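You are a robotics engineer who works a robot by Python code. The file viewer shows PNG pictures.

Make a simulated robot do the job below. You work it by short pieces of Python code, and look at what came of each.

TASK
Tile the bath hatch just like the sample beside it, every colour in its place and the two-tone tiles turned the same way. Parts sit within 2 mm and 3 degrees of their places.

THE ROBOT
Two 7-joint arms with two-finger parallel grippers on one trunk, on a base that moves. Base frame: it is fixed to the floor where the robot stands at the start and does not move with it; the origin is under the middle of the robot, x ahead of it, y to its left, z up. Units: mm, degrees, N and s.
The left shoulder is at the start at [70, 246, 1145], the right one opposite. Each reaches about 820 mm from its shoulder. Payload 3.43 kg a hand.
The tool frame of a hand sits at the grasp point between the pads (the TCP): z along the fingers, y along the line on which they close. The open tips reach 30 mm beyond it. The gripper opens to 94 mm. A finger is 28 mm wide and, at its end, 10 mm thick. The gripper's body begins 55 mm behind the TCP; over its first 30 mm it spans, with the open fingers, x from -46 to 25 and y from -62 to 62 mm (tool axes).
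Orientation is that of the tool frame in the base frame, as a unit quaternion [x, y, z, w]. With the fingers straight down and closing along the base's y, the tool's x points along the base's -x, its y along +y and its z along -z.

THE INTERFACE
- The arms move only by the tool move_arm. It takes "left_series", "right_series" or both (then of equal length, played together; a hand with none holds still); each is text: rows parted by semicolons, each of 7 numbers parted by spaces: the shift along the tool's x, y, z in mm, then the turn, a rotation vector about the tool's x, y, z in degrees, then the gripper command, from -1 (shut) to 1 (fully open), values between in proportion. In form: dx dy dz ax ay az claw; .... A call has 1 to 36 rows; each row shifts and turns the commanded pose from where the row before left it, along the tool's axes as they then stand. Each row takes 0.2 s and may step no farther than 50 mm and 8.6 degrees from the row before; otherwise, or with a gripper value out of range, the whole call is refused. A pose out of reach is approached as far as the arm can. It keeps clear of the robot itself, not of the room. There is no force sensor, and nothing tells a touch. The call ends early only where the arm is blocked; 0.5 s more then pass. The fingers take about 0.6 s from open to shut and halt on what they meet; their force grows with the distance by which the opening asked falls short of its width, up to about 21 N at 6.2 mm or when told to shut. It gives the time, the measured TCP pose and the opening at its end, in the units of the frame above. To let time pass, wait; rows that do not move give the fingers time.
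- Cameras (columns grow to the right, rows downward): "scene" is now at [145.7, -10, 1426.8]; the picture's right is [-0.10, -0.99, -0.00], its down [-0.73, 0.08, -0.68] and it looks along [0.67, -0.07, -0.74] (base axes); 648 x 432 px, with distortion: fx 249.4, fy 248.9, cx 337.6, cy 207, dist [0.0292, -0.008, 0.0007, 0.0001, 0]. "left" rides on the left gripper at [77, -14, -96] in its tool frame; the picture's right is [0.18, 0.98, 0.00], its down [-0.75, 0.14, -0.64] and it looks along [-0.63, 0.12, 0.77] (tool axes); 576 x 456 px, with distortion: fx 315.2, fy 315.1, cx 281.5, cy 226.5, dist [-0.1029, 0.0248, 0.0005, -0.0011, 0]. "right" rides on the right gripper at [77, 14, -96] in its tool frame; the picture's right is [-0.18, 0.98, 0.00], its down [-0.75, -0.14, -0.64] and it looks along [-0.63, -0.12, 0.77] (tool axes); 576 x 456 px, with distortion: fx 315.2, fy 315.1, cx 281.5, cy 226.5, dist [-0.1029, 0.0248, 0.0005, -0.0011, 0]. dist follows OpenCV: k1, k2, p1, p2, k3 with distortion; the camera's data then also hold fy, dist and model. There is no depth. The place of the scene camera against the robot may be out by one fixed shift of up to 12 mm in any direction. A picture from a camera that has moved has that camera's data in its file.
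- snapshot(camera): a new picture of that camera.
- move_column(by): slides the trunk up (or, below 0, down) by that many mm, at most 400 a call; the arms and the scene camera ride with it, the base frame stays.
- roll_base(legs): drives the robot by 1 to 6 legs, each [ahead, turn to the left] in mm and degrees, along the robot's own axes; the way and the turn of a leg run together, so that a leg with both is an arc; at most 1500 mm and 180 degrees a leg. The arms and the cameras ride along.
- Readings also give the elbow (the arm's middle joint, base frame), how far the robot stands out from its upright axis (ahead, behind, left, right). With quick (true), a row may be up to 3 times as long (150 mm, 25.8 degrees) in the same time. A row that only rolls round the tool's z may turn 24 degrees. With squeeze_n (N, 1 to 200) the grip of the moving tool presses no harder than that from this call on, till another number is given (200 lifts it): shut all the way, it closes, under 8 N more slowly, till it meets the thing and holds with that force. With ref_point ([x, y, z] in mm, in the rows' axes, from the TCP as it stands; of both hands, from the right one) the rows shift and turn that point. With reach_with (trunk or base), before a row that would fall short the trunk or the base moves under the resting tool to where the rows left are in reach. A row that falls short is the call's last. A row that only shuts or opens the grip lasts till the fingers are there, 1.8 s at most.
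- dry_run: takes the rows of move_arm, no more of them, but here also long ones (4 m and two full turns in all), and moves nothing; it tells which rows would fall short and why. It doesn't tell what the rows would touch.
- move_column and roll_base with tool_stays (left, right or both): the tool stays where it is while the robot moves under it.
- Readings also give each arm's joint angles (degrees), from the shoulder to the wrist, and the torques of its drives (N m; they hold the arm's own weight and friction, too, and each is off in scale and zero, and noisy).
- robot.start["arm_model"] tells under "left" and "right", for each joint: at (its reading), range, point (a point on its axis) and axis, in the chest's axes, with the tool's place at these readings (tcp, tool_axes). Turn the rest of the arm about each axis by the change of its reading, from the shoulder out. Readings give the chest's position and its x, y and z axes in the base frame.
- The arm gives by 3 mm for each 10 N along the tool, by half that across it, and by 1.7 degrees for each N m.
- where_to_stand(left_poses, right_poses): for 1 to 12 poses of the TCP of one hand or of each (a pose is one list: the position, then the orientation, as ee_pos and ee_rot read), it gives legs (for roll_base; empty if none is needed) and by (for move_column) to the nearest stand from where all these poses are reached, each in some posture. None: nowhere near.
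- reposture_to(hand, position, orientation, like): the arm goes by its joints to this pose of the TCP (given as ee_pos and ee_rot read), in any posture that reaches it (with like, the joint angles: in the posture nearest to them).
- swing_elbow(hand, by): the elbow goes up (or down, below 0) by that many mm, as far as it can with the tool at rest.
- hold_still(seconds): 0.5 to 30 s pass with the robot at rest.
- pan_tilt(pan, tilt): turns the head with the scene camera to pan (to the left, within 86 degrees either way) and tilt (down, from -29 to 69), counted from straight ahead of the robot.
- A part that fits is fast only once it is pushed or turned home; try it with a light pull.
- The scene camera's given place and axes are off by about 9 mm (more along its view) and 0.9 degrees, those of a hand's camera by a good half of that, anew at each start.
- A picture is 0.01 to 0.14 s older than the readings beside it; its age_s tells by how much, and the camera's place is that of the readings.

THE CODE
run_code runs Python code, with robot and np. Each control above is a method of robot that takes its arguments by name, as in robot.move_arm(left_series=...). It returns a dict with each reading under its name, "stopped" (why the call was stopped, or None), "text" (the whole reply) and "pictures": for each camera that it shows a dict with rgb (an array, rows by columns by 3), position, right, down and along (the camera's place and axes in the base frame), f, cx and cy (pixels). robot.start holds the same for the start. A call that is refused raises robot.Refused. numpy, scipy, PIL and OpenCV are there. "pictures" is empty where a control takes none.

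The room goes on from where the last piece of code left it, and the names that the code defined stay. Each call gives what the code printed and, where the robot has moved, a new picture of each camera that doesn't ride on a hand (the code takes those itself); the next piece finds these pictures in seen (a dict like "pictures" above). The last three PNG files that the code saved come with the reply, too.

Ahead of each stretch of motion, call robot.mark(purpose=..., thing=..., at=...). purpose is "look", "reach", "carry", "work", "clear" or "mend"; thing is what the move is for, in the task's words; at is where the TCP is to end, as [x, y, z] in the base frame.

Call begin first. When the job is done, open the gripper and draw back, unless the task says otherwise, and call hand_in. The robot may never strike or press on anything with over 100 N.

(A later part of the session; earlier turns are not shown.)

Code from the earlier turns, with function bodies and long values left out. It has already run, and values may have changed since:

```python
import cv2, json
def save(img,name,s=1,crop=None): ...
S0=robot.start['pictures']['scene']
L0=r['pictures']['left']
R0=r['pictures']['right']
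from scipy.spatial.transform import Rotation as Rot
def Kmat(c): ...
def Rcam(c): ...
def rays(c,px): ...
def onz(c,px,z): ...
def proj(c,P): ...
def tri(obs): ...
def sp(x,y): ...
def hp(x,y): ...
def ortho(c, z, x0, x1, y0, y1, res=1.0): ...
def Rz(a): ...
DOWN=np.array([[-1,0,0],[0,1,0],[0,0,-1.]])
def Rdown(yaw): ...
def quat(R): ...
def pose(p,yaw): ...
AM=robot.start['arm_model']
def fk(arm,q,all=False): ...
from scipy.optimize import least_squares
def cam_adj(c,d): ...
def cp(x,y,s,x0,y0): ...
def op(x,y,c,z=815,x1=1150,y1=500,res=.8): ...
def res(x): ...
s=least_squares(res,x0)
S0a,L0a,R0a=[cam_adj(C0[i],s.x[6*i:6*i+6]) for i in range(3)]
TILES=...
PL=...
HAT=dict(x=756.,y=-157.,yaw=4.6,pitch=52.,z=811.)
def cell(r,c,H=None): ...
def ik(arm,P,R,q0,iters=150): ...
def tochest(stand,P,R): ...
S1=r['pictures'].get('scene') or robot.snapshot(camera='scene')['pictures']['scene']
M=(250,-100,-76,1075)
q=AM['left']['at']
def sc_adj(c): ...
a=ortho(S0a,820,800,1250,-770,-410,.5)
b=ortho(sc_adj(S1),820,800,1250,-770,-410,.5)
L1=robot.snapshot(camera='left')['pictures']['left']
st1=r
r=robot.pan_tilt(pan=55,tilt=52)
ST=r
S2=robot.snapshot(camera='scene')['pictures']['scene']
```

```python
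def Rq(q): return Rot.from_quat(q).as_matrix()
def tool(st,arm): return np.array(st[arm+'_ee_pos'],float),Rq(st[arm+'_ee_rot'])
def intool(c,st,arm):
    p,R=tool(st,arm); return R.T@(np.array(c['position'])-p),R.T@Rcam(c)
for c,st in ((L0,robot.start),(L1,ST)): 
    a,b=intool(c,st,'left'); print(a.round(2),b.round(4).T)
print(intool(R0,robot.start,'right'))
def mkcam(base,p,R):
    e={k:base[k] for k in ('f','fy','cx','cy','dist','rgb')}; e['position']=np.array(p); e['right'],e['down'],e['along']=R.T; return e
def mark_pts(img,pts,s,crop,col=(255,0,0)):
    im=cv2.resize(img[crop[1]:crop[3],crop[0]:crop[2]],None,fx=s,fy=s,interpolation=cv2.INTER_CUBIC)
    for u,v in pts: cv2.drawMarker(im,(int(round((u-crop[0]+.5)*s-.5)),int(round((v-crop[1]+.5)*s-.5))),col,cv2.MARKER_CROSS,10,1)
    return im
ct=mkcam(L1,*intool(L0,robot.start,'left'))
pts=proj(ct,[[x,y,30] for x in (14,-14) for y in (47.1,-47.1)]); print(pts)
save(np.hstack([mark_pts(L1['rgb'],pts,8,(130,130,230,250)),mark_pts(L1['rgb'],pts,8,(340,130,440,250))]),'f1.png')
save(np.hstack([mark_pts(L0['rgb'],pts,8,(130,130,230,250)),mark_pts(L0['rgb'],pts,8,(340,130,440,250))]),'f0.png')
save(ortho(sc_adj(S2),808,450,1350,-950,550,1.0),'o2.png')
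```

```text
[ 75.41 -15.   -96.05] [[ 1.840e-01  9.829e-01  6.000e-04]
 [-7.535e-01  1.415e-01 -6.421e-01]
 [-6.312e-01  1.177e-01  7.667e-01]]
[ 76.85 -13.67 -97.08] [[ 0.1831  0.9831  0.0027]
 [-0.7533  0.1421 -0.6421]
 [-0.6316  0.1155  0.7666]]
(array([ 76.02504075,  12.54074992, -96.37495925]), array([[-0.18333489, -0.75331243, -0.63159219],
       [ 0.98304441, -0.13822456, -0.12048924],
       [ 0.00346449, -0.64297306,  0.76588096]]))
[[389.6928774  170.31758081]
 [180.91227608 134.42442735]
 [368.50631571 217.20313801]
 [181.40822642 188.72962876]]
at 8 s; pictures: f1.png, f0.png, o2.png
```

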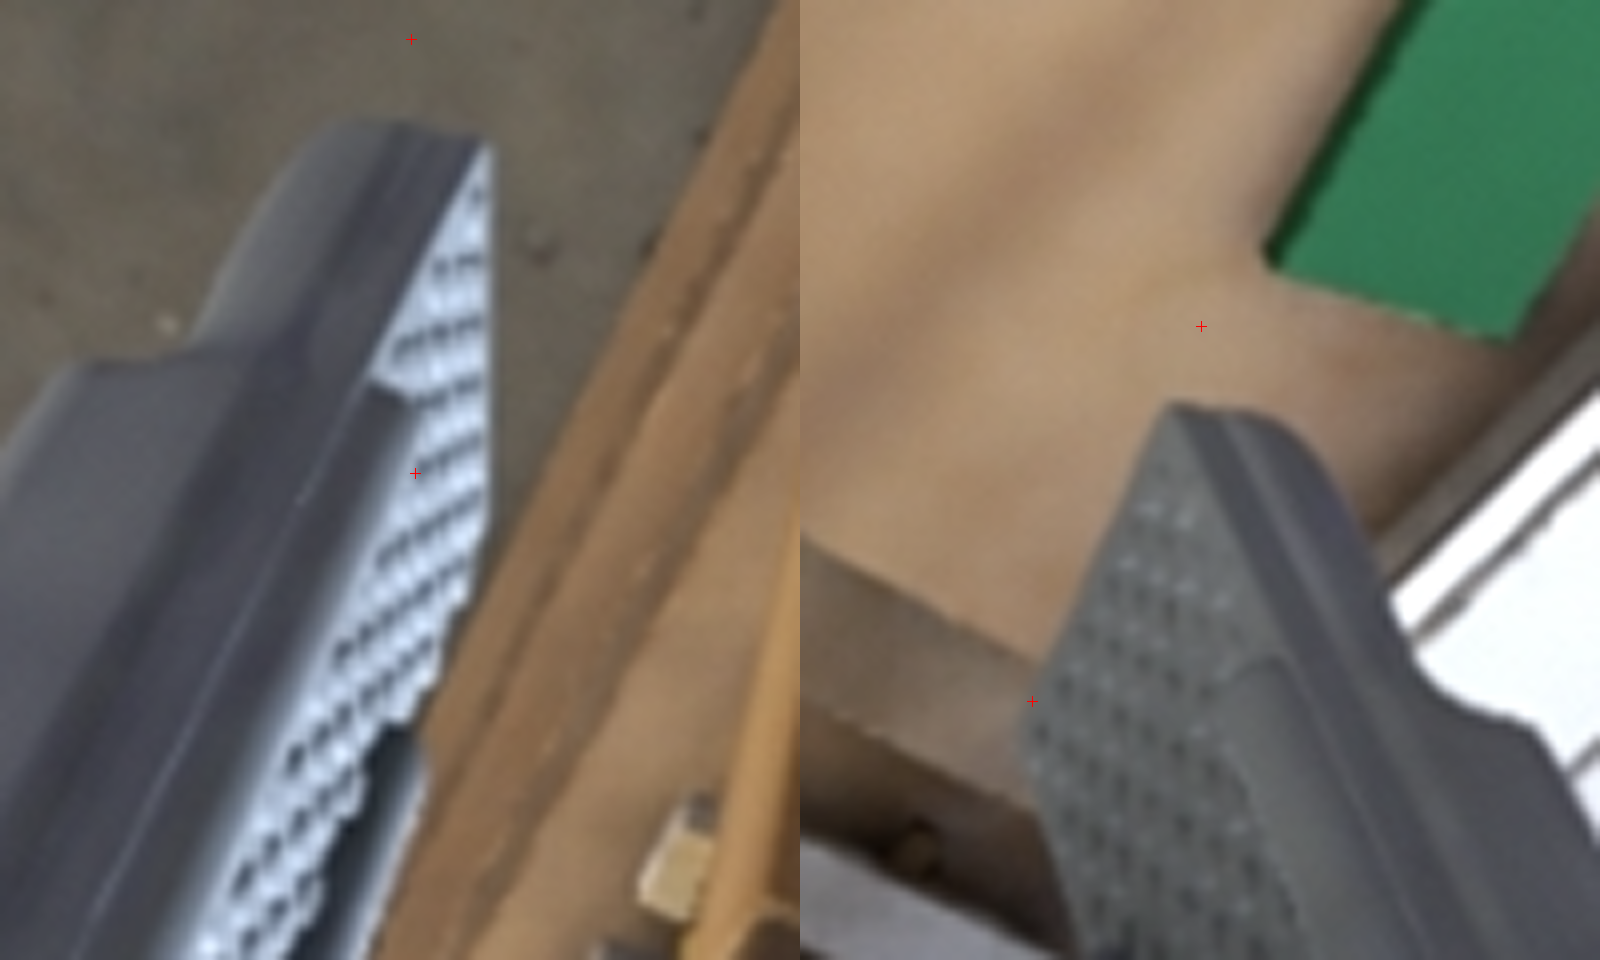

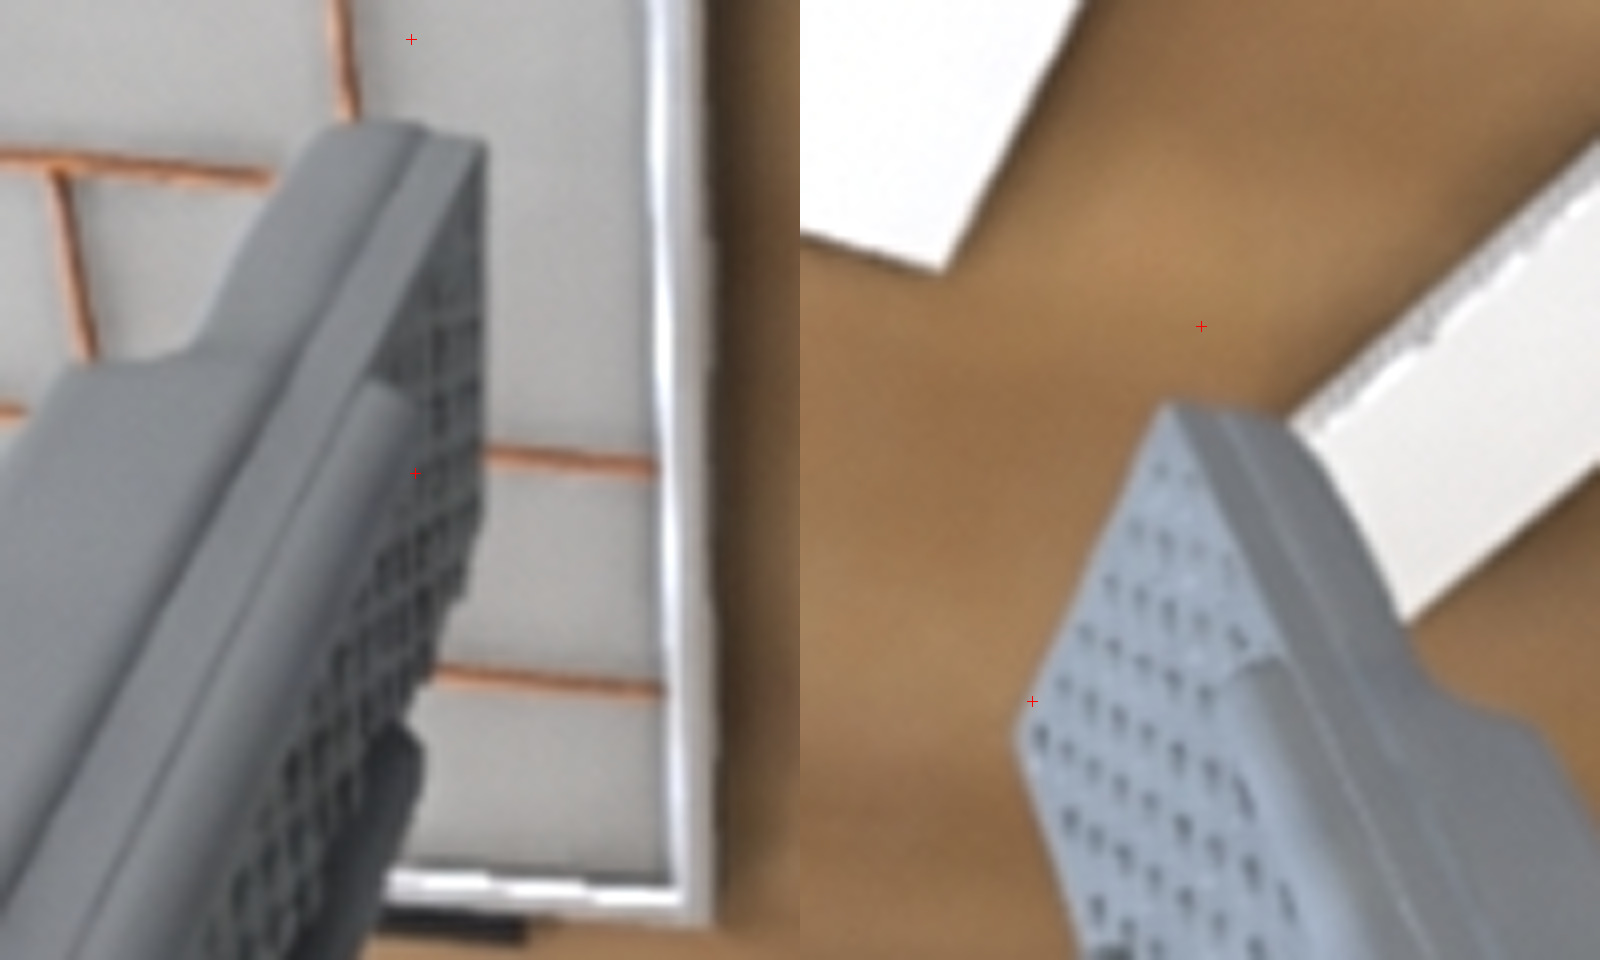

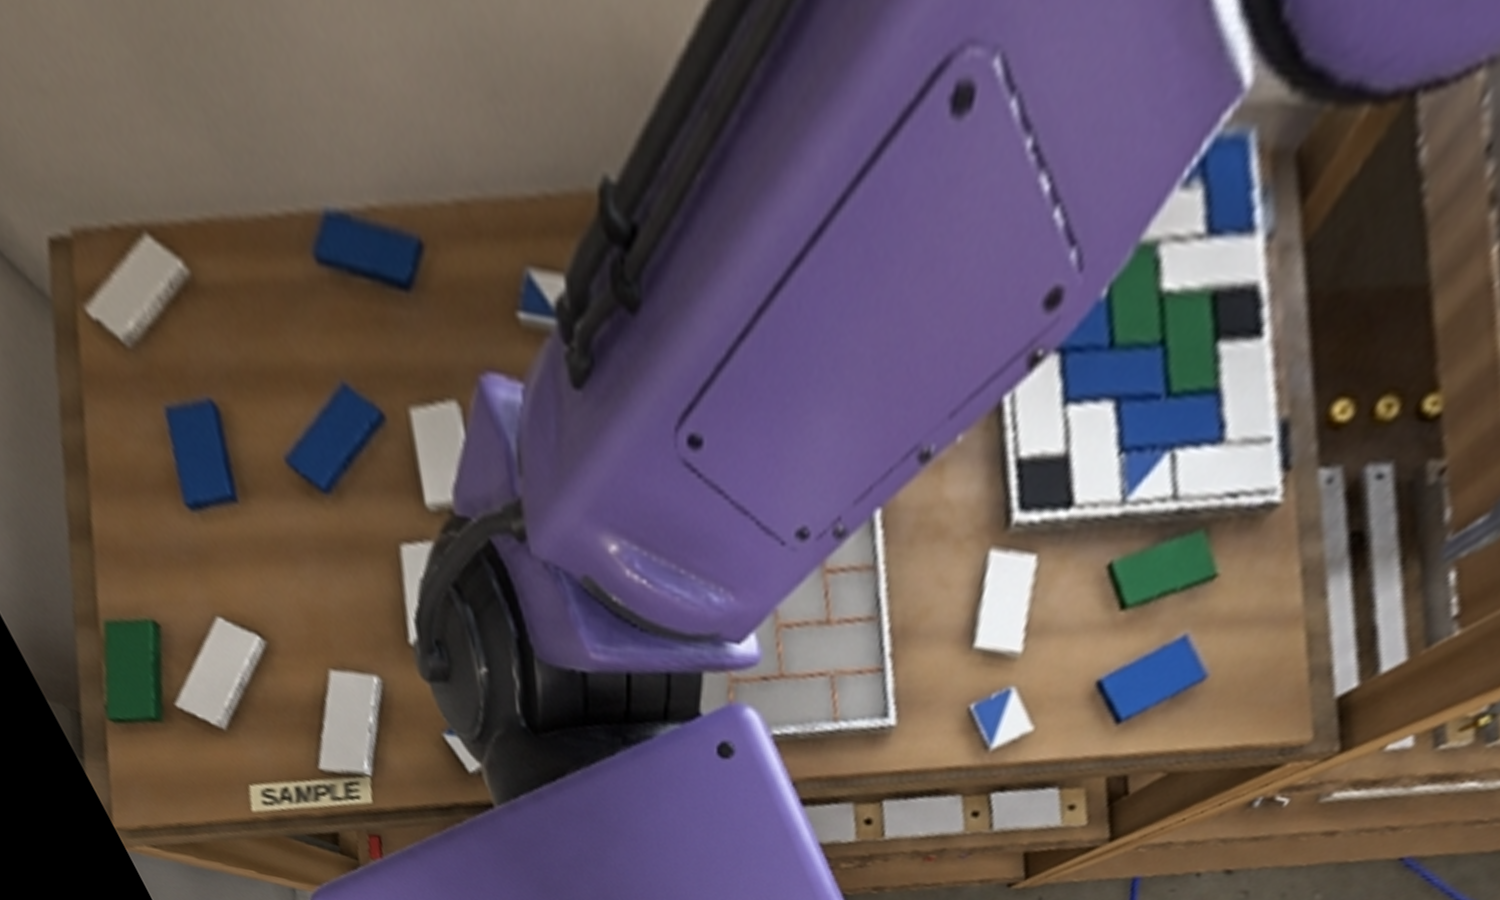

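```python
TILES['B4']=(1103,180,77)
def claw(op): return float(np.clip(op/94.2*2-1,-1,1))
GRIP={'left':1.0,'right':1.0}
def sstep(t,a,b):
    u=np.clip((t-a)/(b-a),0,1); return u*u*(3-2*u)
def bez(cps,t):
    from math import comb
    n=len(cps)-1
    return sum(comb(n,i)*(t**i*(1-t)**(n-i))[:,None]*np.array(cps[i],float) for i in range(n+1))
def yaw_of(R):
    y=R[:,1]; return np.degrees(np.arctan2(-y[0],y[1]))
def Rtool(yaw,tilt=0):
    # tilt>0: fingers point ahead (along yaw), hand leans back to the camera side
    return Rz(yaw)@Rot.from_euler('y',-tilt,degrees=True).as_matrix()@DOWN
def curve(cps,R0,R1,g0,g1,rr=(0,1),gr=(0,1),vmax=42,wmax=8.3,dyaw=None,nmin=2,ease=2.0):
    t=np.linspace(0,1,401); P=bez(cps,t); u=sstep(t,*rr)
    if dyaw is None: dyaw=(yaw_of(R1)-yaw_of(R0)+180)%360-180
    rv=Rot.from_matrix(R0.T@Rz(-dyaw)@R1).as_rotvec()
    ang=np.hypot(dyaw,np.degrees(np.linalg.norm(rv)))
    ds=np.maximum(np.linalg.norm(np.diff(P,axis=0),axis=1)/vmax,np.diff(u)*ang/wmax)+1e-9
    S=np.r_[0,np.cumsum(ds)]
    N=nmin
    while True:
        k=np.arange(N)+.5; w=np.minimum(1,np.minimum(k,N-k)/ease)
        if w.sum()>=S[-1]*1.005: break
        N+=1
    tt=np.interp(np.cumsum(w)/w.sum()*S[-1],S,t); tt[-1]=1
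    out=[]
    for ti,p in zip(tt,bez(cps,tt)):
        ui=sstep(ti,*rr)
        out.append((p,Rz(dyaw*ui)@R0@Rot.from_rotvec(rv*ui).as_matrix(),g0+(g1-g0)*sstep(ti,*gr)))
    return out
def rows(p,R,seq):
    o=[]
    for P,Rn,g in seq:
        d=R.T@(P-p); a=np.degrees(Rot.from_matrix(R.T@Rn).as_rotvec())
        o.append(' '.join('%.3f'%v for v in (*d,*a,g))); p,R=P,Rn
    return '; '.join(o)
LOG=[]
def run(arm,seq,dry=False,base=None,**kw):
    global ST
    p,R=base or tool(ST,arm)
    txt=rows(p,R,seq)
    if dry:
        return robot.dry_run(**{arm+'_series':txt})['text']
    r=robot.move_arm(**{arm+'_series':txt},**kw); ST=r; GRIP[arm]=seq[-1][2]
    pm,Rm=tool(r,arm); e=pm-seq[-1][0]; ea=np.degrees(Rot.from_matrix(Rm@seq[-1][1].T).as_rotvec())
    print(arm,len(seq),'rows; at',pm,'err',e.round(1),ea.round(2),'open',r[arm+'_opening'],'stopped',r['stopped'],'q',r[arm+'_joint angles'],'t',r['clock'])
    LOG.append((arm,seq[-1],r)); return r
PICS=[]
def snap(arm,name=None):
    c=robot.snapshot(camera=arm)['pictures'][arm]; c=dict(c); c['st']={k:v for k,v in ST.items() if k!='pictures'}; c['arm']=arm; c['name']=name
    PICS.append(c); return c
L0=dict(L0); L0['st']=robot.start; L0['arm']='left'; L1=dict(L1); L1['st']=st1; L1['arm']='left'
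R0=dict(R0); R0['st']=robot.start; R0['arm']='right'
print(intool(L1,st1,'left')[0],st1['left_ee_pos'],ST['left_ee_pos'])
robot.mark(purpose='reach',thing='far green tile',at=[571,-650,1020])
ST=robot.move_column(by=-70); print(ST['text'])
p,R=tool(ST,'left')
seq=curve([p,[700,-500,1020],[750,-250,990]],R,Rtool(-15),1,1)
print(len(seq),run('left',seq,dry=True))
```

```text
[ 75.73404852 -13.62082706 -97.18254455] [570.9, -650.2, 1090.6] [571.4, -651.2, 1090.7]
clock: 9.4
left_ee_pos: [571.0, -652.5, 1021.0]
left_ee_rot: [0.545, 0.839, 0.001, 0.001]
left_opening: 94.2
left_joint angles: [141.9, -4.8, 20.5, 70.5, 15.6, -85.7, 46.9]
left_joint torques: [16.08, 3.85, 2.09, -6.61, 0.21, 0.18, -0.1]
left_elbow: [554.8, -323.6, 1285.3]
right_ee_pos: [91.2, -555.9, 1036.6]
right_ee_rot: [0.545, 0.838, 0.0, 0.001]
right_opening: 94.3
right_joint angles: [140.0, 90.6, 74.0, 139.1, -4.5, -146.1, 112.5]
right_joint torques: [6.21, -5.58, 5.88, -2.81, -0.08, 0.09, -0.02]
right_elbow: [-199.0, -467.3, 1089.0]
trunk travel left (down, up): [-655.0, 185.0]
robot x, y, heading: [251.3, -160.8, -66.0]
stands out: [635.0, 272.0, 309.0, 603.0]
chest position: [252.7, -164.3, 1075.2]
chest axes: [[0.4048, -0.9144, 0.0001], [0.9144, 0.4048, 0.0001], [-0.0001, 0.0001, 1.0]]
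head pan, tilt: [55.1, 51.9]
13 every row is in reach
at 9 s; pictures: scene
```

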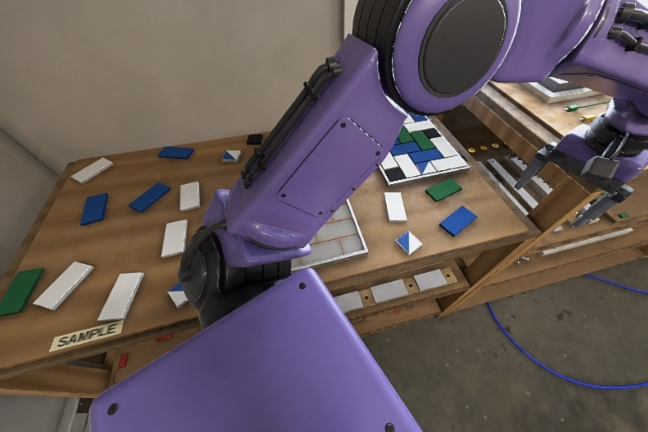

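```python
robot.mark(purpose='reach',thing='far green tile',at=[760,-245,975])
p,R=tool(ST,'left')
seq=curve([p,[690,-480,1020],[760,-245,975]],R,Rtool(-15),1,1)
run('left',seq)
c=snap('left','overhatch'); save(c['rgb'],'l.png',2); L2=c
print(intool(c,ST,'left')[0])
save(ortho(c,811,600,1250,-500,150,.6),'o.png')
```

```text
left 13 rows; at [ 761.1 -243.6  973.6] err [ 1.1  1.4 -1.4] [-0.34  0.04 -0.06] open 94.2 stopped None q [131.4, 116.9, 75.3, 135.8, -10.4, -165.0, 148.9] t 12.9
[ 76.50289337 -14.24299751 -96.6771655 ]
at 13 s; pictures: scene, l.png, o.png
```

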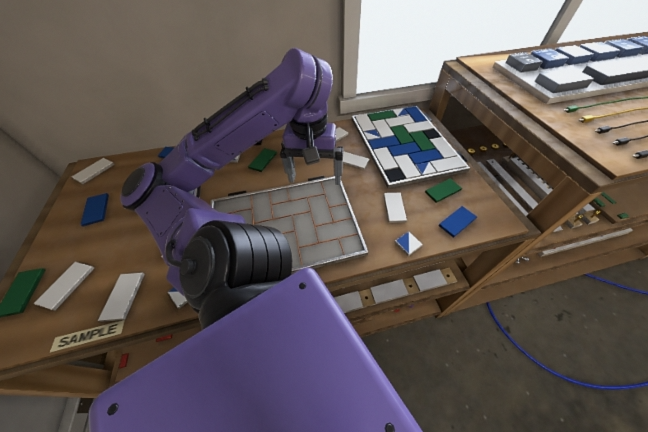

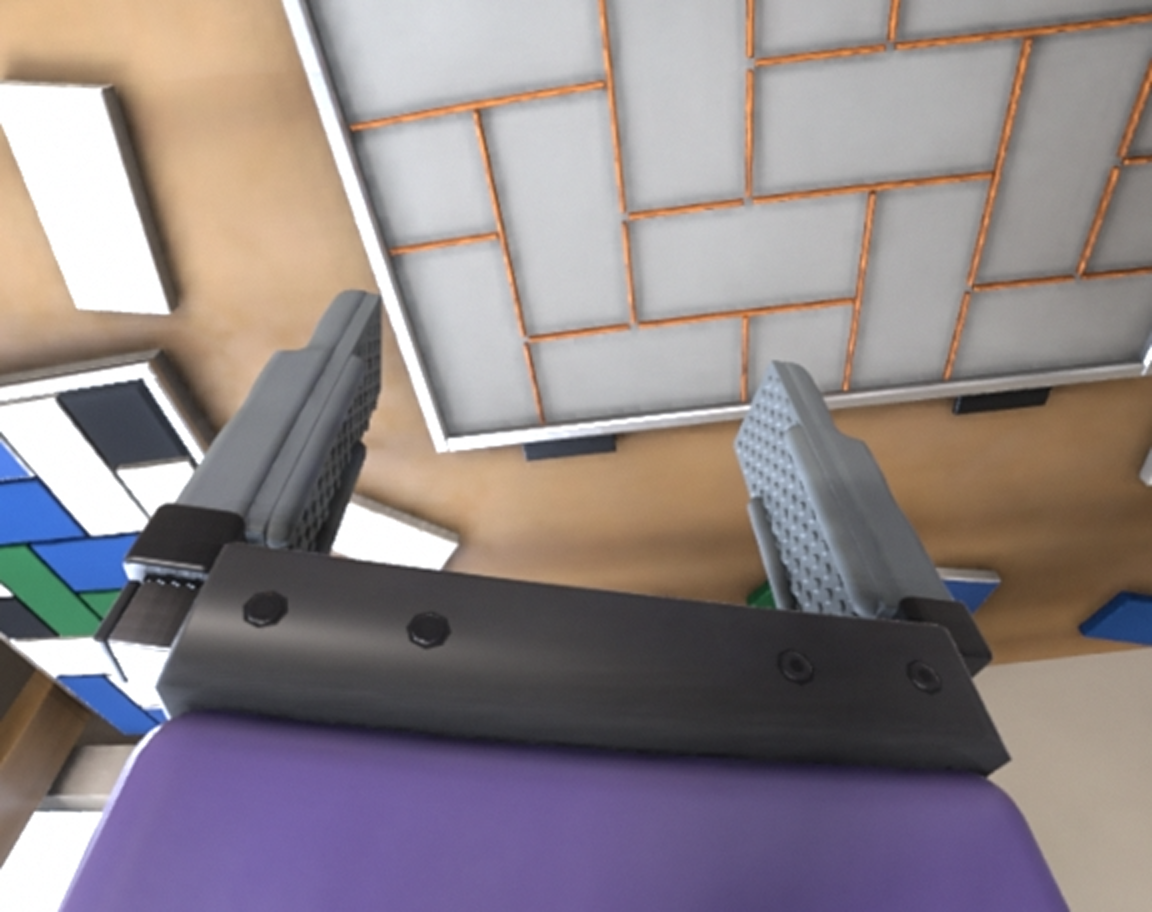

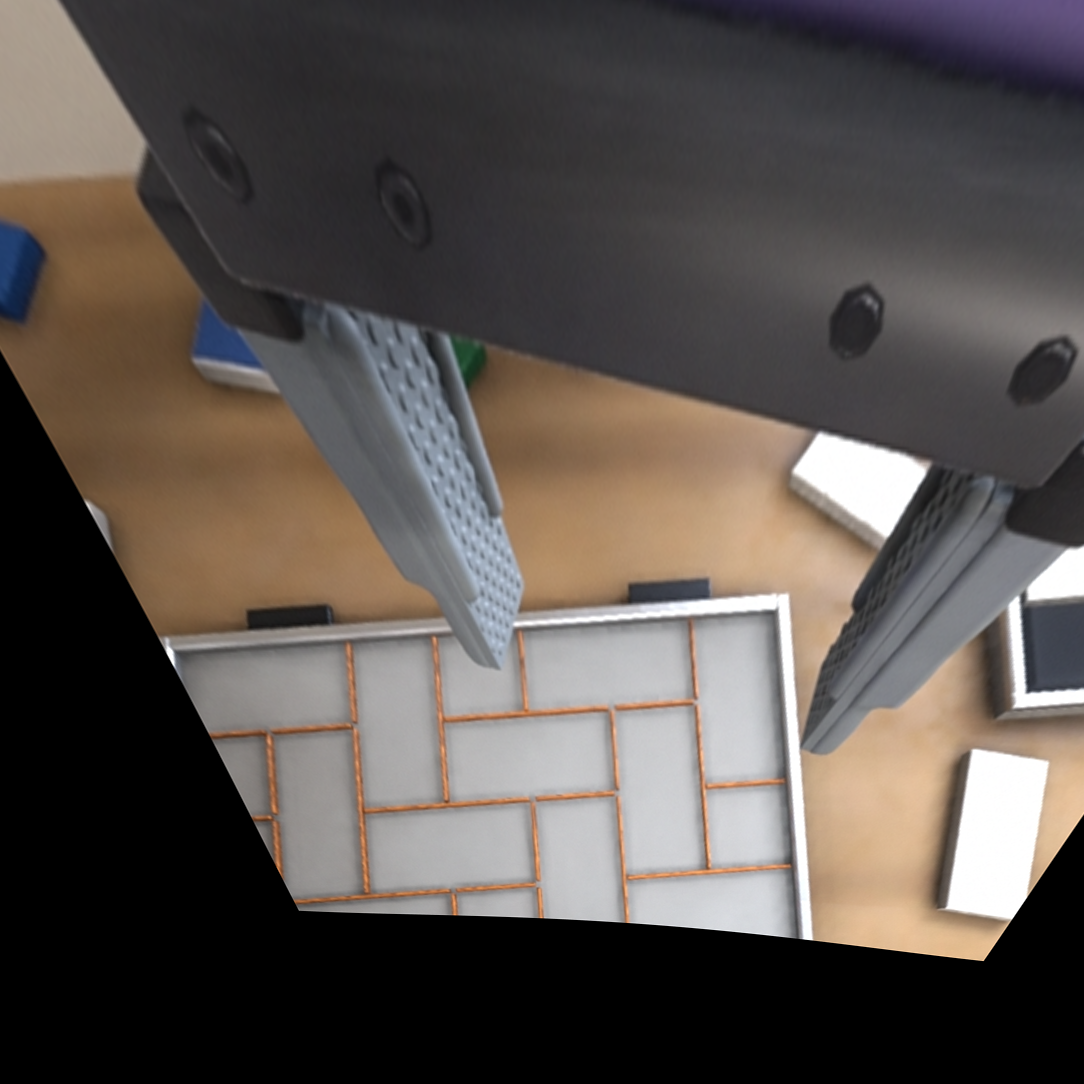

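```python
print(ST['left_elbow'],ST['chest position'])
from scipy.ndimage import map_coordinates, gaussian_filter
OWN={}
for k,(r_,c_,kind,col) in PL.items():
    for rr_ in ({int(r_)} if kind!='V' else {int(r_-.5),int(r_+.5)}):
        for cc_ in ({int(c_)} if kind!='H' else {int(c_-.5),int(c_+.5)}): OWN[rr_,cc_]=k
RIBS=[]  # in pitch units, hatch frame x far, y left
for (r_,c_),k in OWN.items():
    if r_<4 and OWN[r_+1,c_]!=k: RIBS.append((np.array([1.5-r_,3.5-c_]),np.array([1.5-r_,2.5-c_]),k,OWN[r_+1,c_]))
    if c_<6 and OWN[r_,c_+1]!=k: RIBS.append((np.array([2.5-r_,2.5-c_]),np.array([1.5-r_,2.5-c_]),k,OWN[r_,c_+1]))
def h2w(Ph,H):
    Ph=np.atleast_2d(Ph); 
    if Ph.shape[1]==2: Ph=np.c_[Ph,np.zeros(len(Ph))]
    return Ph@Rz(H['yaw']).T+[H['x'],H['y'],H['z']]
def samp(img,uv): return np.stack([map_coordinates(img[...,i].astype(float),[uv[...,1],uv[...,0]],order=1,mode='nearest') for i in range(3)],-1)
def infov(c,P,m=4):
    q=(np.atleast_2d(P)-c['position'])@Rcam(c); uv=proj(c,P); h,w=c['rgb'].shape[:2]
    return (q[:,2]>0)&(np.hypot(q[:,0],q[:,1])<1.6*q[:,2])&(uv[:,0]>m)&(uv[:,0]<w-1-m)&(uv[:,1]>m)&(uv[:,1]<h-1-m)
def rib_obs(c,H,rng=8,skip=()):
    out=[]
    for a,b,k1,k2 in RIBS:
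        if k1 in skip or k2 in skip: continue
        d=b-a; n=np.array([-d[1],d[0]])
        for t in (.2,.35,.5,.65,.8):
            p=a+t*d; offs=np.arange(-rng,rng+.01,.2)
            P=h2w(p*H['pitch']+offs[:,None]*n,H)
            if not infov(c,P[[0,-1]],2).all(): continue
            v=np.mean([samp(c['rgb'],proj(c,h2w((p+d*e)*H['pitch']+offs[:,None]*n,H))) for e in (-.05,-.025,0,.025,.05)],0)
            o=(v[:,0]-v[:,2])/(v.sum(1)/3+20)
            i=o.argmax(); bg=np.median(np.r_[o[:5],o[-5:]])
            if o[i]<.22 or abs(bg)>.12 or max(o[0],o[-1])>.15 or abs(offs[i])>rng-2.5: continue
            o=v[:,0]-v[:,2]; o=o-np.median(np.r_[o[:5],o[-5:]]); w=np.clip(o-.3*o.max(),0,None); m=(w*offs).sum()/w.sum()
            uv=proj(c,h2w(p*H['pitch']+m*n,H))[0]
            out.append((p,n,uv,(o>.5*o.max()).sum()*.2))
    return out
def rib_res(c,H,ob):
    p=np.array([o[0] for o in ob]); n=np.array([o[1] for o in ob]); uv=np.array([o[2] for o in ob]); d=np.c_[n[:,1],-n[:,0]]
    a=proj(c,h2w(p*H['pitch'],H)); b=proj(c,h2w(p*H['pitch']+d,H)); t=b-a; t/=np.linalg.norm(t,axis=1,keepdims=True)
    return (uv-a)[:,0]*t[:,1]-(uv-a)[:,1]*t[:,0]
def pnp_hatch(c,H,skip=(),rngs=(12,6,5),prior=(30,5)):
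    c0=c; d=np.zeros(6)
    for rng in rngs:
        ob=rib_obs(cam_adj(c0,d),H,rng,skip)
        s_=least_squares(lambda d:np.r_[rib_res(cam_adj(c0,d),H,ob)/.15,d[:3]/prior[0],d[3:]/prior[1]],d,loss='soft_l1'); d=s_.x
    r_=rib_res(cam_adj(c0,d),H,ob)
    return d,ob,r_.std(),np.sqrt(np.diag(np.linalg.inv(s_.jac.T@s_.jac)))
for c in (L0,L2):
    d,ob,sd,sg=pnp_hatch(c,HAT); c['ob']=ob; print(d.round(2),len(ob),sd,sg.round(3),'rib width',np.median([o[3] for o in ob]))
save(mark_pts(L2['rgb'],[o[2] for o in L2['ob']],3,(100,0,576,260)),'a.png')
save(L2['rgb'],'b.png',8,(180,130,380,240))
save(L2['rgb'],'c.png',8,(0,20,130,260))
```

```text
[722.4, 48.0, 1004.0] [252.2, -163.7, 1076.3]
[ 2.69 -3.05  8.92 -0.02  0.2  -0.43] 147 0.06707195002798 [0.294 0.278 0.379 0.042 0.035 0.023] rib width 4.800000000000001
Traceback (most recent call last):
  File "code15", line 49, in <module>
    d,ob,sd,sg=pnp_hatch(c,HAT); c['ob']=ob; print(d.round(2),len(ob),sd,sg.round(3),'rib width',np.median([o[3] for o in ob]))
               ~~~~~~~~~^^^^^^^
  File "code15", line 45, in pnp_hatch
    s_=least_squares(lambda d:np.r_[rib_res(cam_adj(c0,d),H,ob)/.15,d[:3]/prior[0],d[3:]/prior[1]],d,loss='soft_l1'); d=s_.x
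  File "code15", line 45, in <lambda>
    s_=least_squares(lambda d:np.r_[rib_res(cam_adj(c0,d),H,ob)/.15,d[:3]/prior[0],d[3:]/prior[1]],d,loss='soft_l1'); d=s_.x
                                    ~~~~~~~^^^^^^^^^^^^^^^^^^^^
  File "code15", line 38, in rib_res
    p=np.array([o[0] for o in ob]); n=np.array([o[1] for o in ob]); uv=np.array([o[2] for o in ob]); d=np.c_[n[:,1],-n[:,0]]
                                                                                                             ~^^^^^
IndexError: too many indices for array: array is 1-dimensional, but 2 were indexed
at 13 s; pictures: none, as the robot has not moved
```

```python
def rib_obs(c,H,rng=8,skip=()):
    out=[]; imgf=c['rgb']
    for a,b,k1,k2 in RIBS:
        if k1 in skip or k2 in skip: continue
        d=b-a; n=np.array([-d[1],d[0]])
        for t in (.2,.35,.5,.65,.8):
            p=a+t*d; offs=np.arange(-rng,rng+.01,.2)
            P=h2w(p*H['pitch']+offs[:,None]*n,H)
            if not infov(c,P[[0,-1]],2).all(): continue
            uv=np.array([proj(c,h2w((p+d*e)*H['pitch']+offs[:,None]*n,H)) for e in (-.05,-.025,0,.025,.05)])
            v=samp(imgf,uv).mean(0)
            o=(v[:,0]-v[:,2])/(v.sum(1)/3+20)
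            i=o.argmax()
            if o[i]<.22 or max(abs(o[0]),abs(o[-1]))>.13 or abs(offs[i])>rng-3 or min(v[0].mean(),v[-1].mean())<100: continue
            o=v[:,0]-v[:,2]; o=o-np.median(np.r_[o[:5],o[-5:]]); w=np.clip(o-.3*o.max(),0,None); m=(w*offs).sum()/w.sum()
            out.append((p,n,proj(c,h2w(p*H['pitch']+m*n,H))[0],(o>.5*o.max()).sum()*.2))
    return out
def pnp_hatch(c,H,skip=(),rngs=(18,8,7),prior=(30,5),d0=None):
    c0=c; d=np.zeros(6) if d0 is None else np.array(d0,float)
    for rng in rngs:
        ob=rib_obs(cam_adj(c0,d),H,rng,skip)
        s_=least_squares(lambda d:np.r_[rib_res(cam_adj(c0,d),H,ob)/.15,d[:3]/prior[0],d[3:]/prior[1]],d,loss='soft_l1'); d=s_.x
    r_=rib_res(cam_adj(c0,d),H,ob)
    return d,ob,r_.std(),np.sqrt(np.diag(np.linalg.inv(s_.jac.T@s_.jac)))
for c in (L0,L2):
    d,ob,sd,sg=pnp_hatch(c,HAT); c['ob']=ob; c['d']=d; print(d.round(2),len(ob),sd,sg.round(3),'rib width',np.median([o[3] for o in ob]))
save(mark_pts(L2['rgb'],[o[2] for o in L2['ob']],3,(100,0,576,260),(0,0,255)),'a.png')
save(L2['rgb'],'b.png',8,(180,130,380,240))
save(L2['rgb'],'c.png',6,(0,20,230,260))
```

```text
[ 2.73 -3.    8.87 -0.02  0.2  -0.43] 148 0.0680121225500173 [0.292 0.276 0.376 0.042 0.034 0.023] rib width 5.4
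[ 12.14 -11.24   3.77  -0.09  -0.06  -0.53] 135 0.06376324943374499 [0.236 0.159 0.144 0.051 0.029 0.018] rib width 3.4000000000000004
at 13 s; pictures: a.png, b.png, c.png
```

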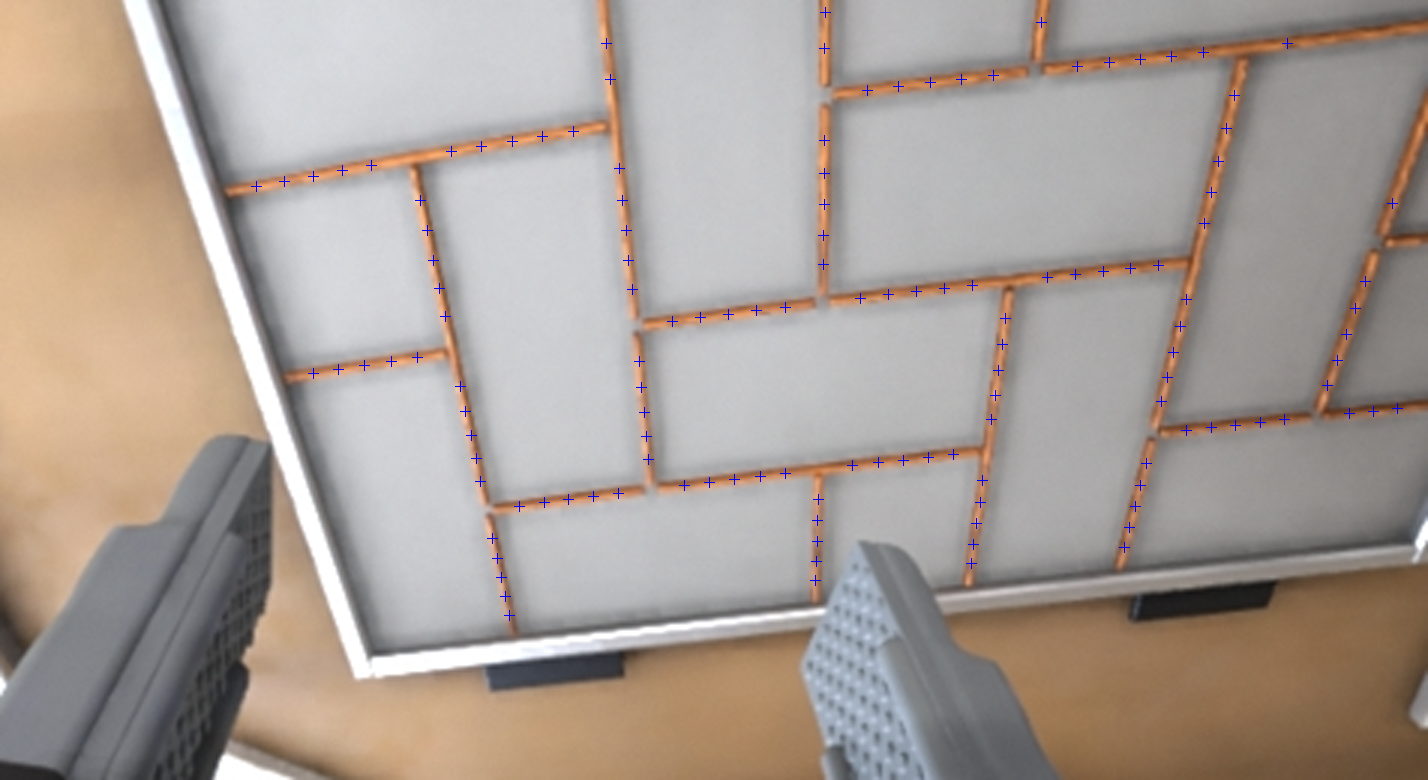

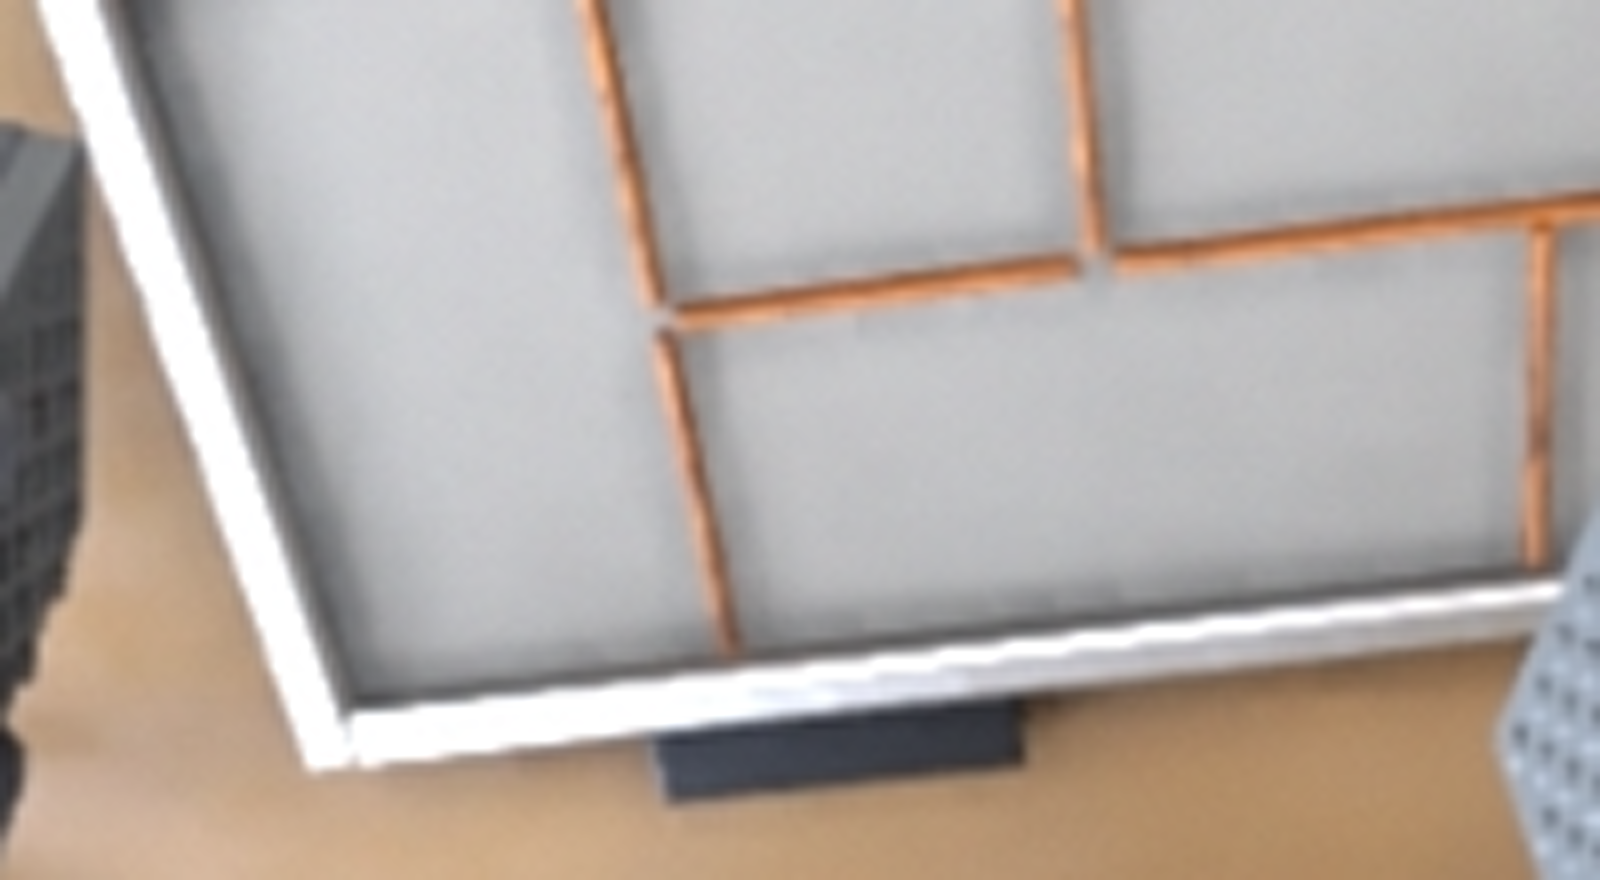

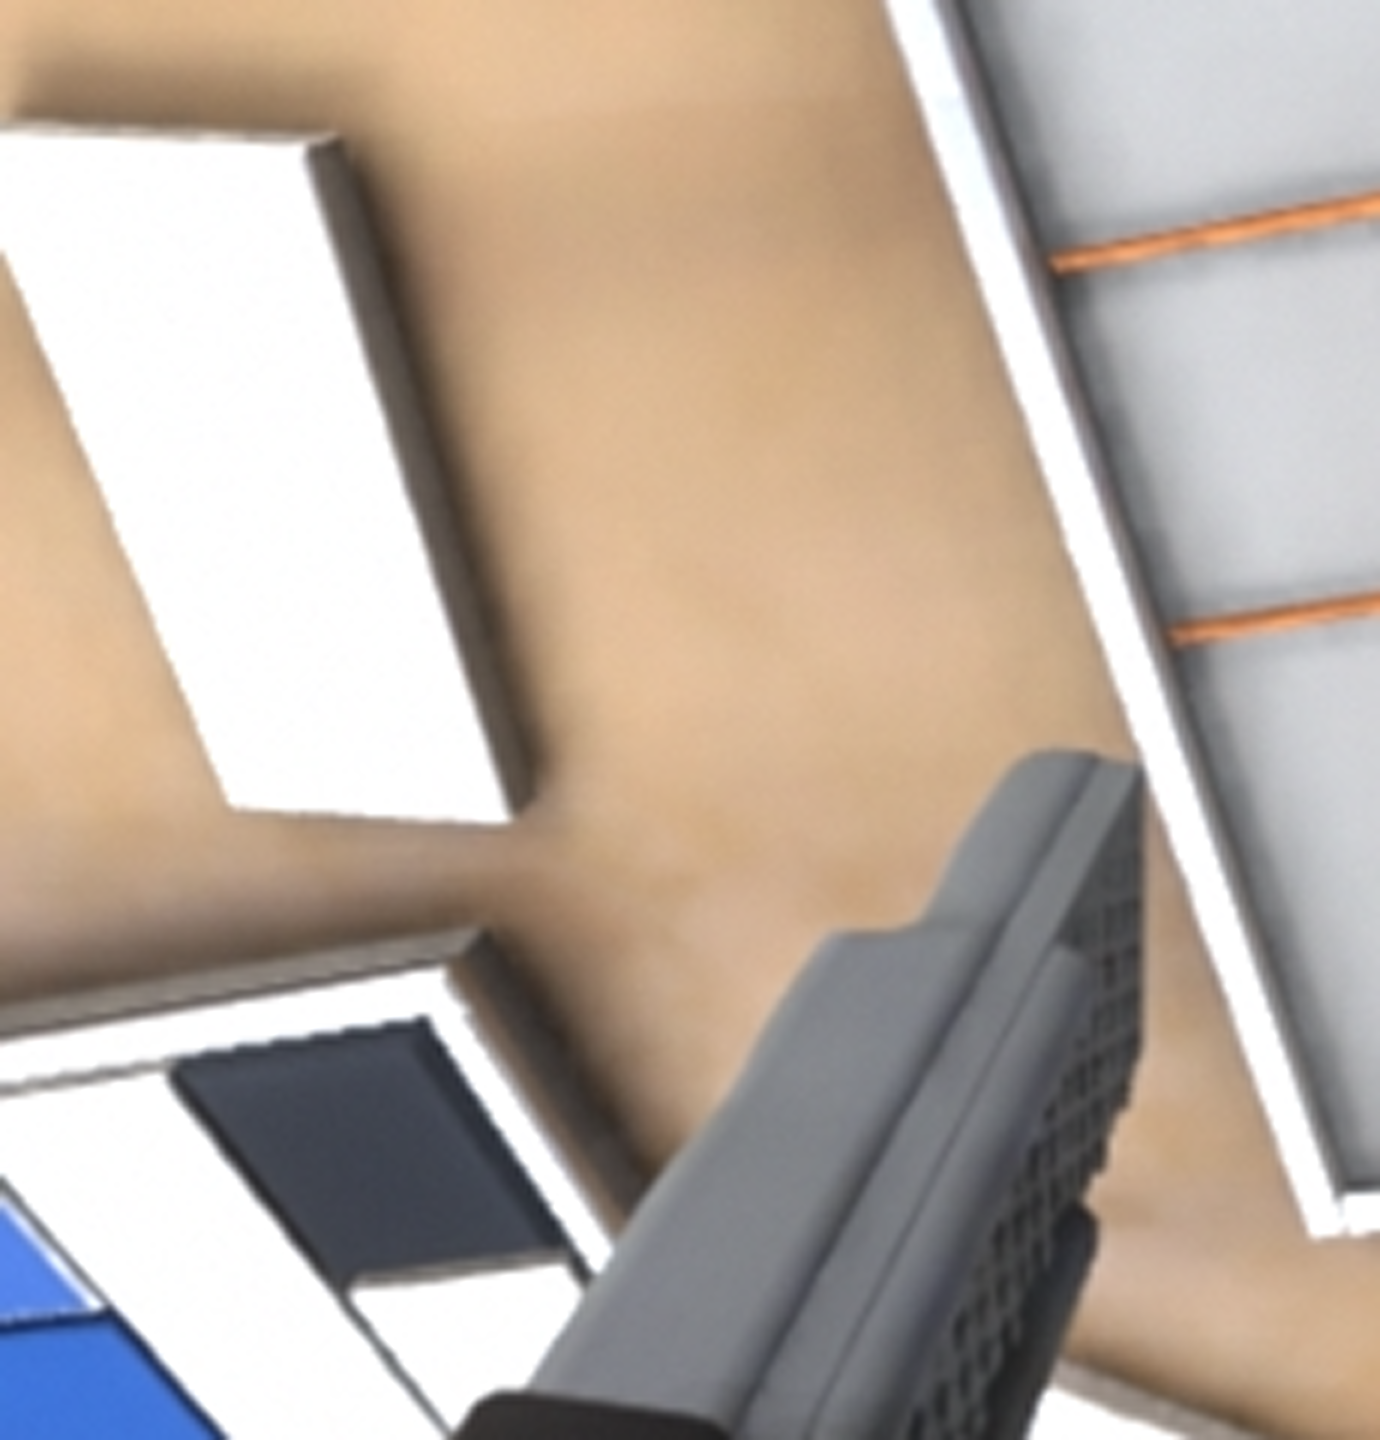

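```python
def nominal(arm):
    sg=1 if arm=='left' else -1
    return np.array([77,-14.*sg,-96])
def avgR(Rs): return Rot.from_matrix(np.array(Rs)).mean().as_matrix()
HE0={'left':(np.array([76.5,-14,-96.5]),avgR([intool(c,c['st'],'left')[1] for c in (L0,L1,L2)])),'right':(np.array([76.5,14,-96.5]),intool(R0,robot.start,'right')[1])}
HE={'left':np.zeros(6),'right':np.zeros(6)}
def he(arm,d=None):
    d=HE[arm] if d is None else d
    return HE0[arm][0]+d[:3],HE0[arm][1]@Rot.from_rotvec(np.radians(d[3:])).as_matrix()
def toolpose(c):
    # mean of the TCP reading and the one implied by the picture's own camera data
    arm=c['arm']; p,R=tool(c['st'],arm); t,Rc=HE0[arm]
    R2=Rcam(c)@Rc.T; p2=np.array(c['position'])-R2@t
    return (p+p2)/2,avgR([R,R2])
def camof(c,p,R,d=None):
    t,Rc=he(c['arm'],d); return mkcam(c,p+R@t,R@Rc)
def calcam(c,d=None,n=None):
    p,R=toolpose(c)
    if n is not None: p=p+n[:3]; R=Rot.from_rotvec(np.radians(n[3:])).as_matrix()@R
    return camof(c,p,R,d)
def BA(pics,verbose=True,pitch=None):
    global HAT
    def un(x): return dict(x=x[0],y=x[1],z=x[2],yaw=x[3],pitch=pitch or x[4]),{'left':x[5:11],'right':x[11:17]}
    def f(x):
        H,h=un(x); o=[x[5:8]/3,x[8:11]/.35,x[11:14]/3,x[14:17]/.35,[(x[4]-50)/5]]
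        for i,c in enumerate(pics):
            n=x[17+6*i:23+6*i]; o+=[n[:3]/.7,n[3:]/.1,rib_res(calcam(c,h[c['arm']],n),H,c['ob'])/.2]
        return np.concatenate(o)
    x=np.r_[[HAT[k] for k in ('x','y','z','yaw','pitch')],HE['left'],HE['right'],np.zeros(6*len(pics))]
    s_=least_squares(f,x); x=s_.x; HAT,h=un(x); HE.update({k:v.copy() for k,v in h.items()})
    sg=np.sqrt(np.diag(np.linalg.inv(s_.jac.T@s_.jac)))
    for i,c in enumerate(pics): c['n']=x[17+6*i:23+6*i]
    if verbose:
        print({k:round(float(v),2) for k,v in HAT.items()},sg[:5].round(2)); print('HE',x[5:17].round(2),'+-',sg[5:17].round(2))
        for c in pics: print(c.get('name'),c['n'].round(2))
BA([L0,L2])
def tile_pts(L,W,n=9):
    o=[]
    for s_ in (1,-1):
        for t in np.linspace(-L/2+4,L/2-4,int(L/5)): o.append(([t,s_*W/2,0],[0,s_,0]))
        for t in np.linspace(-W/2+4,W/2-4,n): o.append(([s_*L/2,t,0],[s_,0,0]))
    return np.array([a for a,b in o],float),np.array([b for a,b in o],float)
d,ob,sd,sg=pnp_hatch(S0a,HAT,rngs=(18,14,14),prior=(8,.6)); print(d.round(2),len(ob),sd)
S0b=cam_adj(S0a,d)
ZTOP=HAT['z']-3
for k,(x,y,a) in list(TILES.items()):
    P=onz(S0b,proj(S0a,[[x,y,808]]),ZTOP)[0]; TILES[k]=(P[0],P[1],a-.4); print(k,P.round(1))
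```

```text
{'x': 742.14, 'y': -148.63, 'z': 815.22, 'yaw': 4.09, 'pitch': 50.34} [3.17 3.09 3.22 0.18 0.16]
HE [ 0.51 -0.09 -0.02 -0.04 -0.22 -0.09  0.    0.    0.    0.   -0.    0.  ] +- [2.9  2.9  3.   0.08 0.13 0.15 3.   3.   3.   0.35 0.35 0.35]
None [ 0.01 -0.11  0.32  0.08  0.03  0.01]
overhatch [-0.01  0.11 -0.32 -0.1  -0.02 -0.02]
[ 1.79  2.32 -3.88  0.02 -0.05  0.09] 64 0.1187337793495065
W1 [1056.9  408.1  812.2]
B1 [893.5 345.8 812.2]
B2 [911.  207.4 812.2]
W2 [892.9 109.5 812.2]
W3 [757.5 119.5 812.2]
G1 [681.1 413.2 812.2]
W4 [678.9 325.1 812.2]
W5 [629.2 197.6 812.2]
T1 [609.2  73.1 812.2]
T2 [1045.8    3.7  812.2]
K1 [1119.7  -68.4  812.2]
G2 [1012.9  -95.   812.2]
K2 [1062.9 -207.5  812.2]
W6 [1089.2 -341.7  812.2]
W7 [ 957.8 -379.   812.2]
W8 [ 747.4 -450.7  812.2]
T3 [ 632.  -445.7  812.2]
G3 [ 778.6 -604.4  812.2]
B3 [ 672.1 -594.4  812.2]
B4 [1093.8  180.6  812.2]
at 13 s; pictures: none, as the robot has not moved
```

```python
robot.mark(purpose='reach',thing='far green tile',at=[1010,-97,838])
p,R=tool(ST,'left'); T=np.array([1010,-97,868.])
seq=curve([p,(p+T)/2+[0,0,30],T+[0,0,50],T],R,Rtool(-33.4),1,claw(66))
t=run('left',seq,dry=True); print(t)
if 'every row is in reach' in t:
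    run('left',seq); print(ST['left_elbow'])
    c=snap('left','hoverG2'); L3=c; save(c['rgb'],'l.png',2)
    print(intool(c,ST,'left')[0])
```

```text
every row is in reach
left 10 rows; at [1009.4  -94.9  867.6] err [-0.6  2.1 -0.4] [ 0.21  0.3  -0.06] open 66.3 stopped None q [135.1, 119.7, 67.4, 83.6, -64.2, -133.1, 47.0] t 15.4
[717.3, 49.0, 983.9]
[ 74.86721894 -16.21944384 -96.53185573]
at 15 s; pictures: scene, l.png
```

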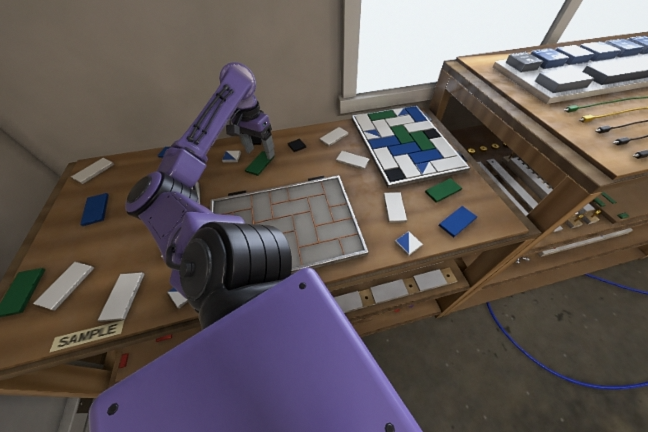

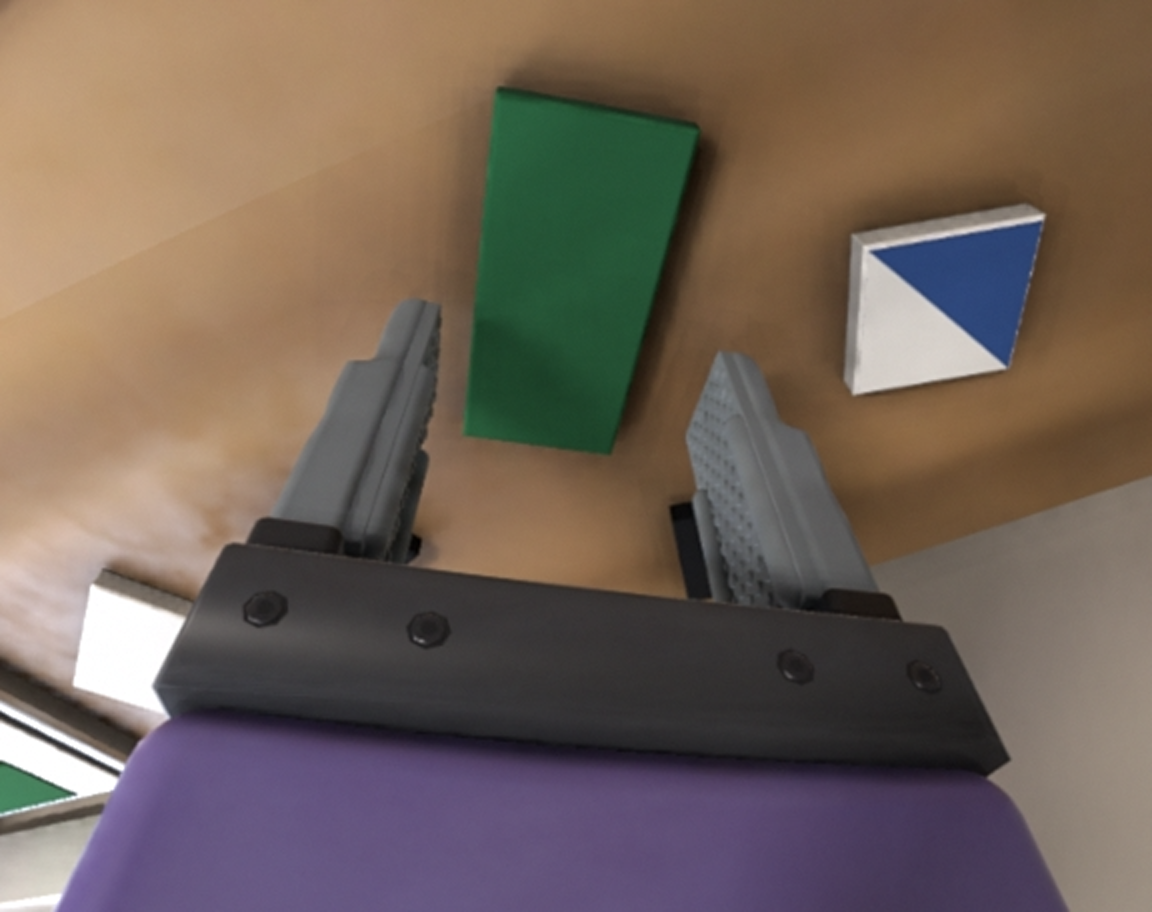

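```python
def zoom(c,crop,s): return cv2.resize(c['rgb'][crop[1]:crop[3],crop[0]:crop[2]],None,fx=s,fy=s,interpolation=cv2.INTER_CUBIC)
def grid(im,s,step=5):
    im=im.copy()
    for x in range(0,im.shape[1],s*step):
        for y in range(0,im.shape[0],s*step): im[y:y+2,x:x+2]=(255,0,0)
    return im
save(np.hstack([zoom(L3,(190,140,230,230),12),zoom(L3,(335,160,385,250),12)]),'a.png')
save(np.hstack([zoom(L2,(160,140,200,230),12),zoom(L2,(360,160,410,250),12)]),'b.png')
save(zoom(L3,(410,95,535,205),12),'c.png')
```

```text
at 15 s; pictures: a.png, b.png, c.png
```

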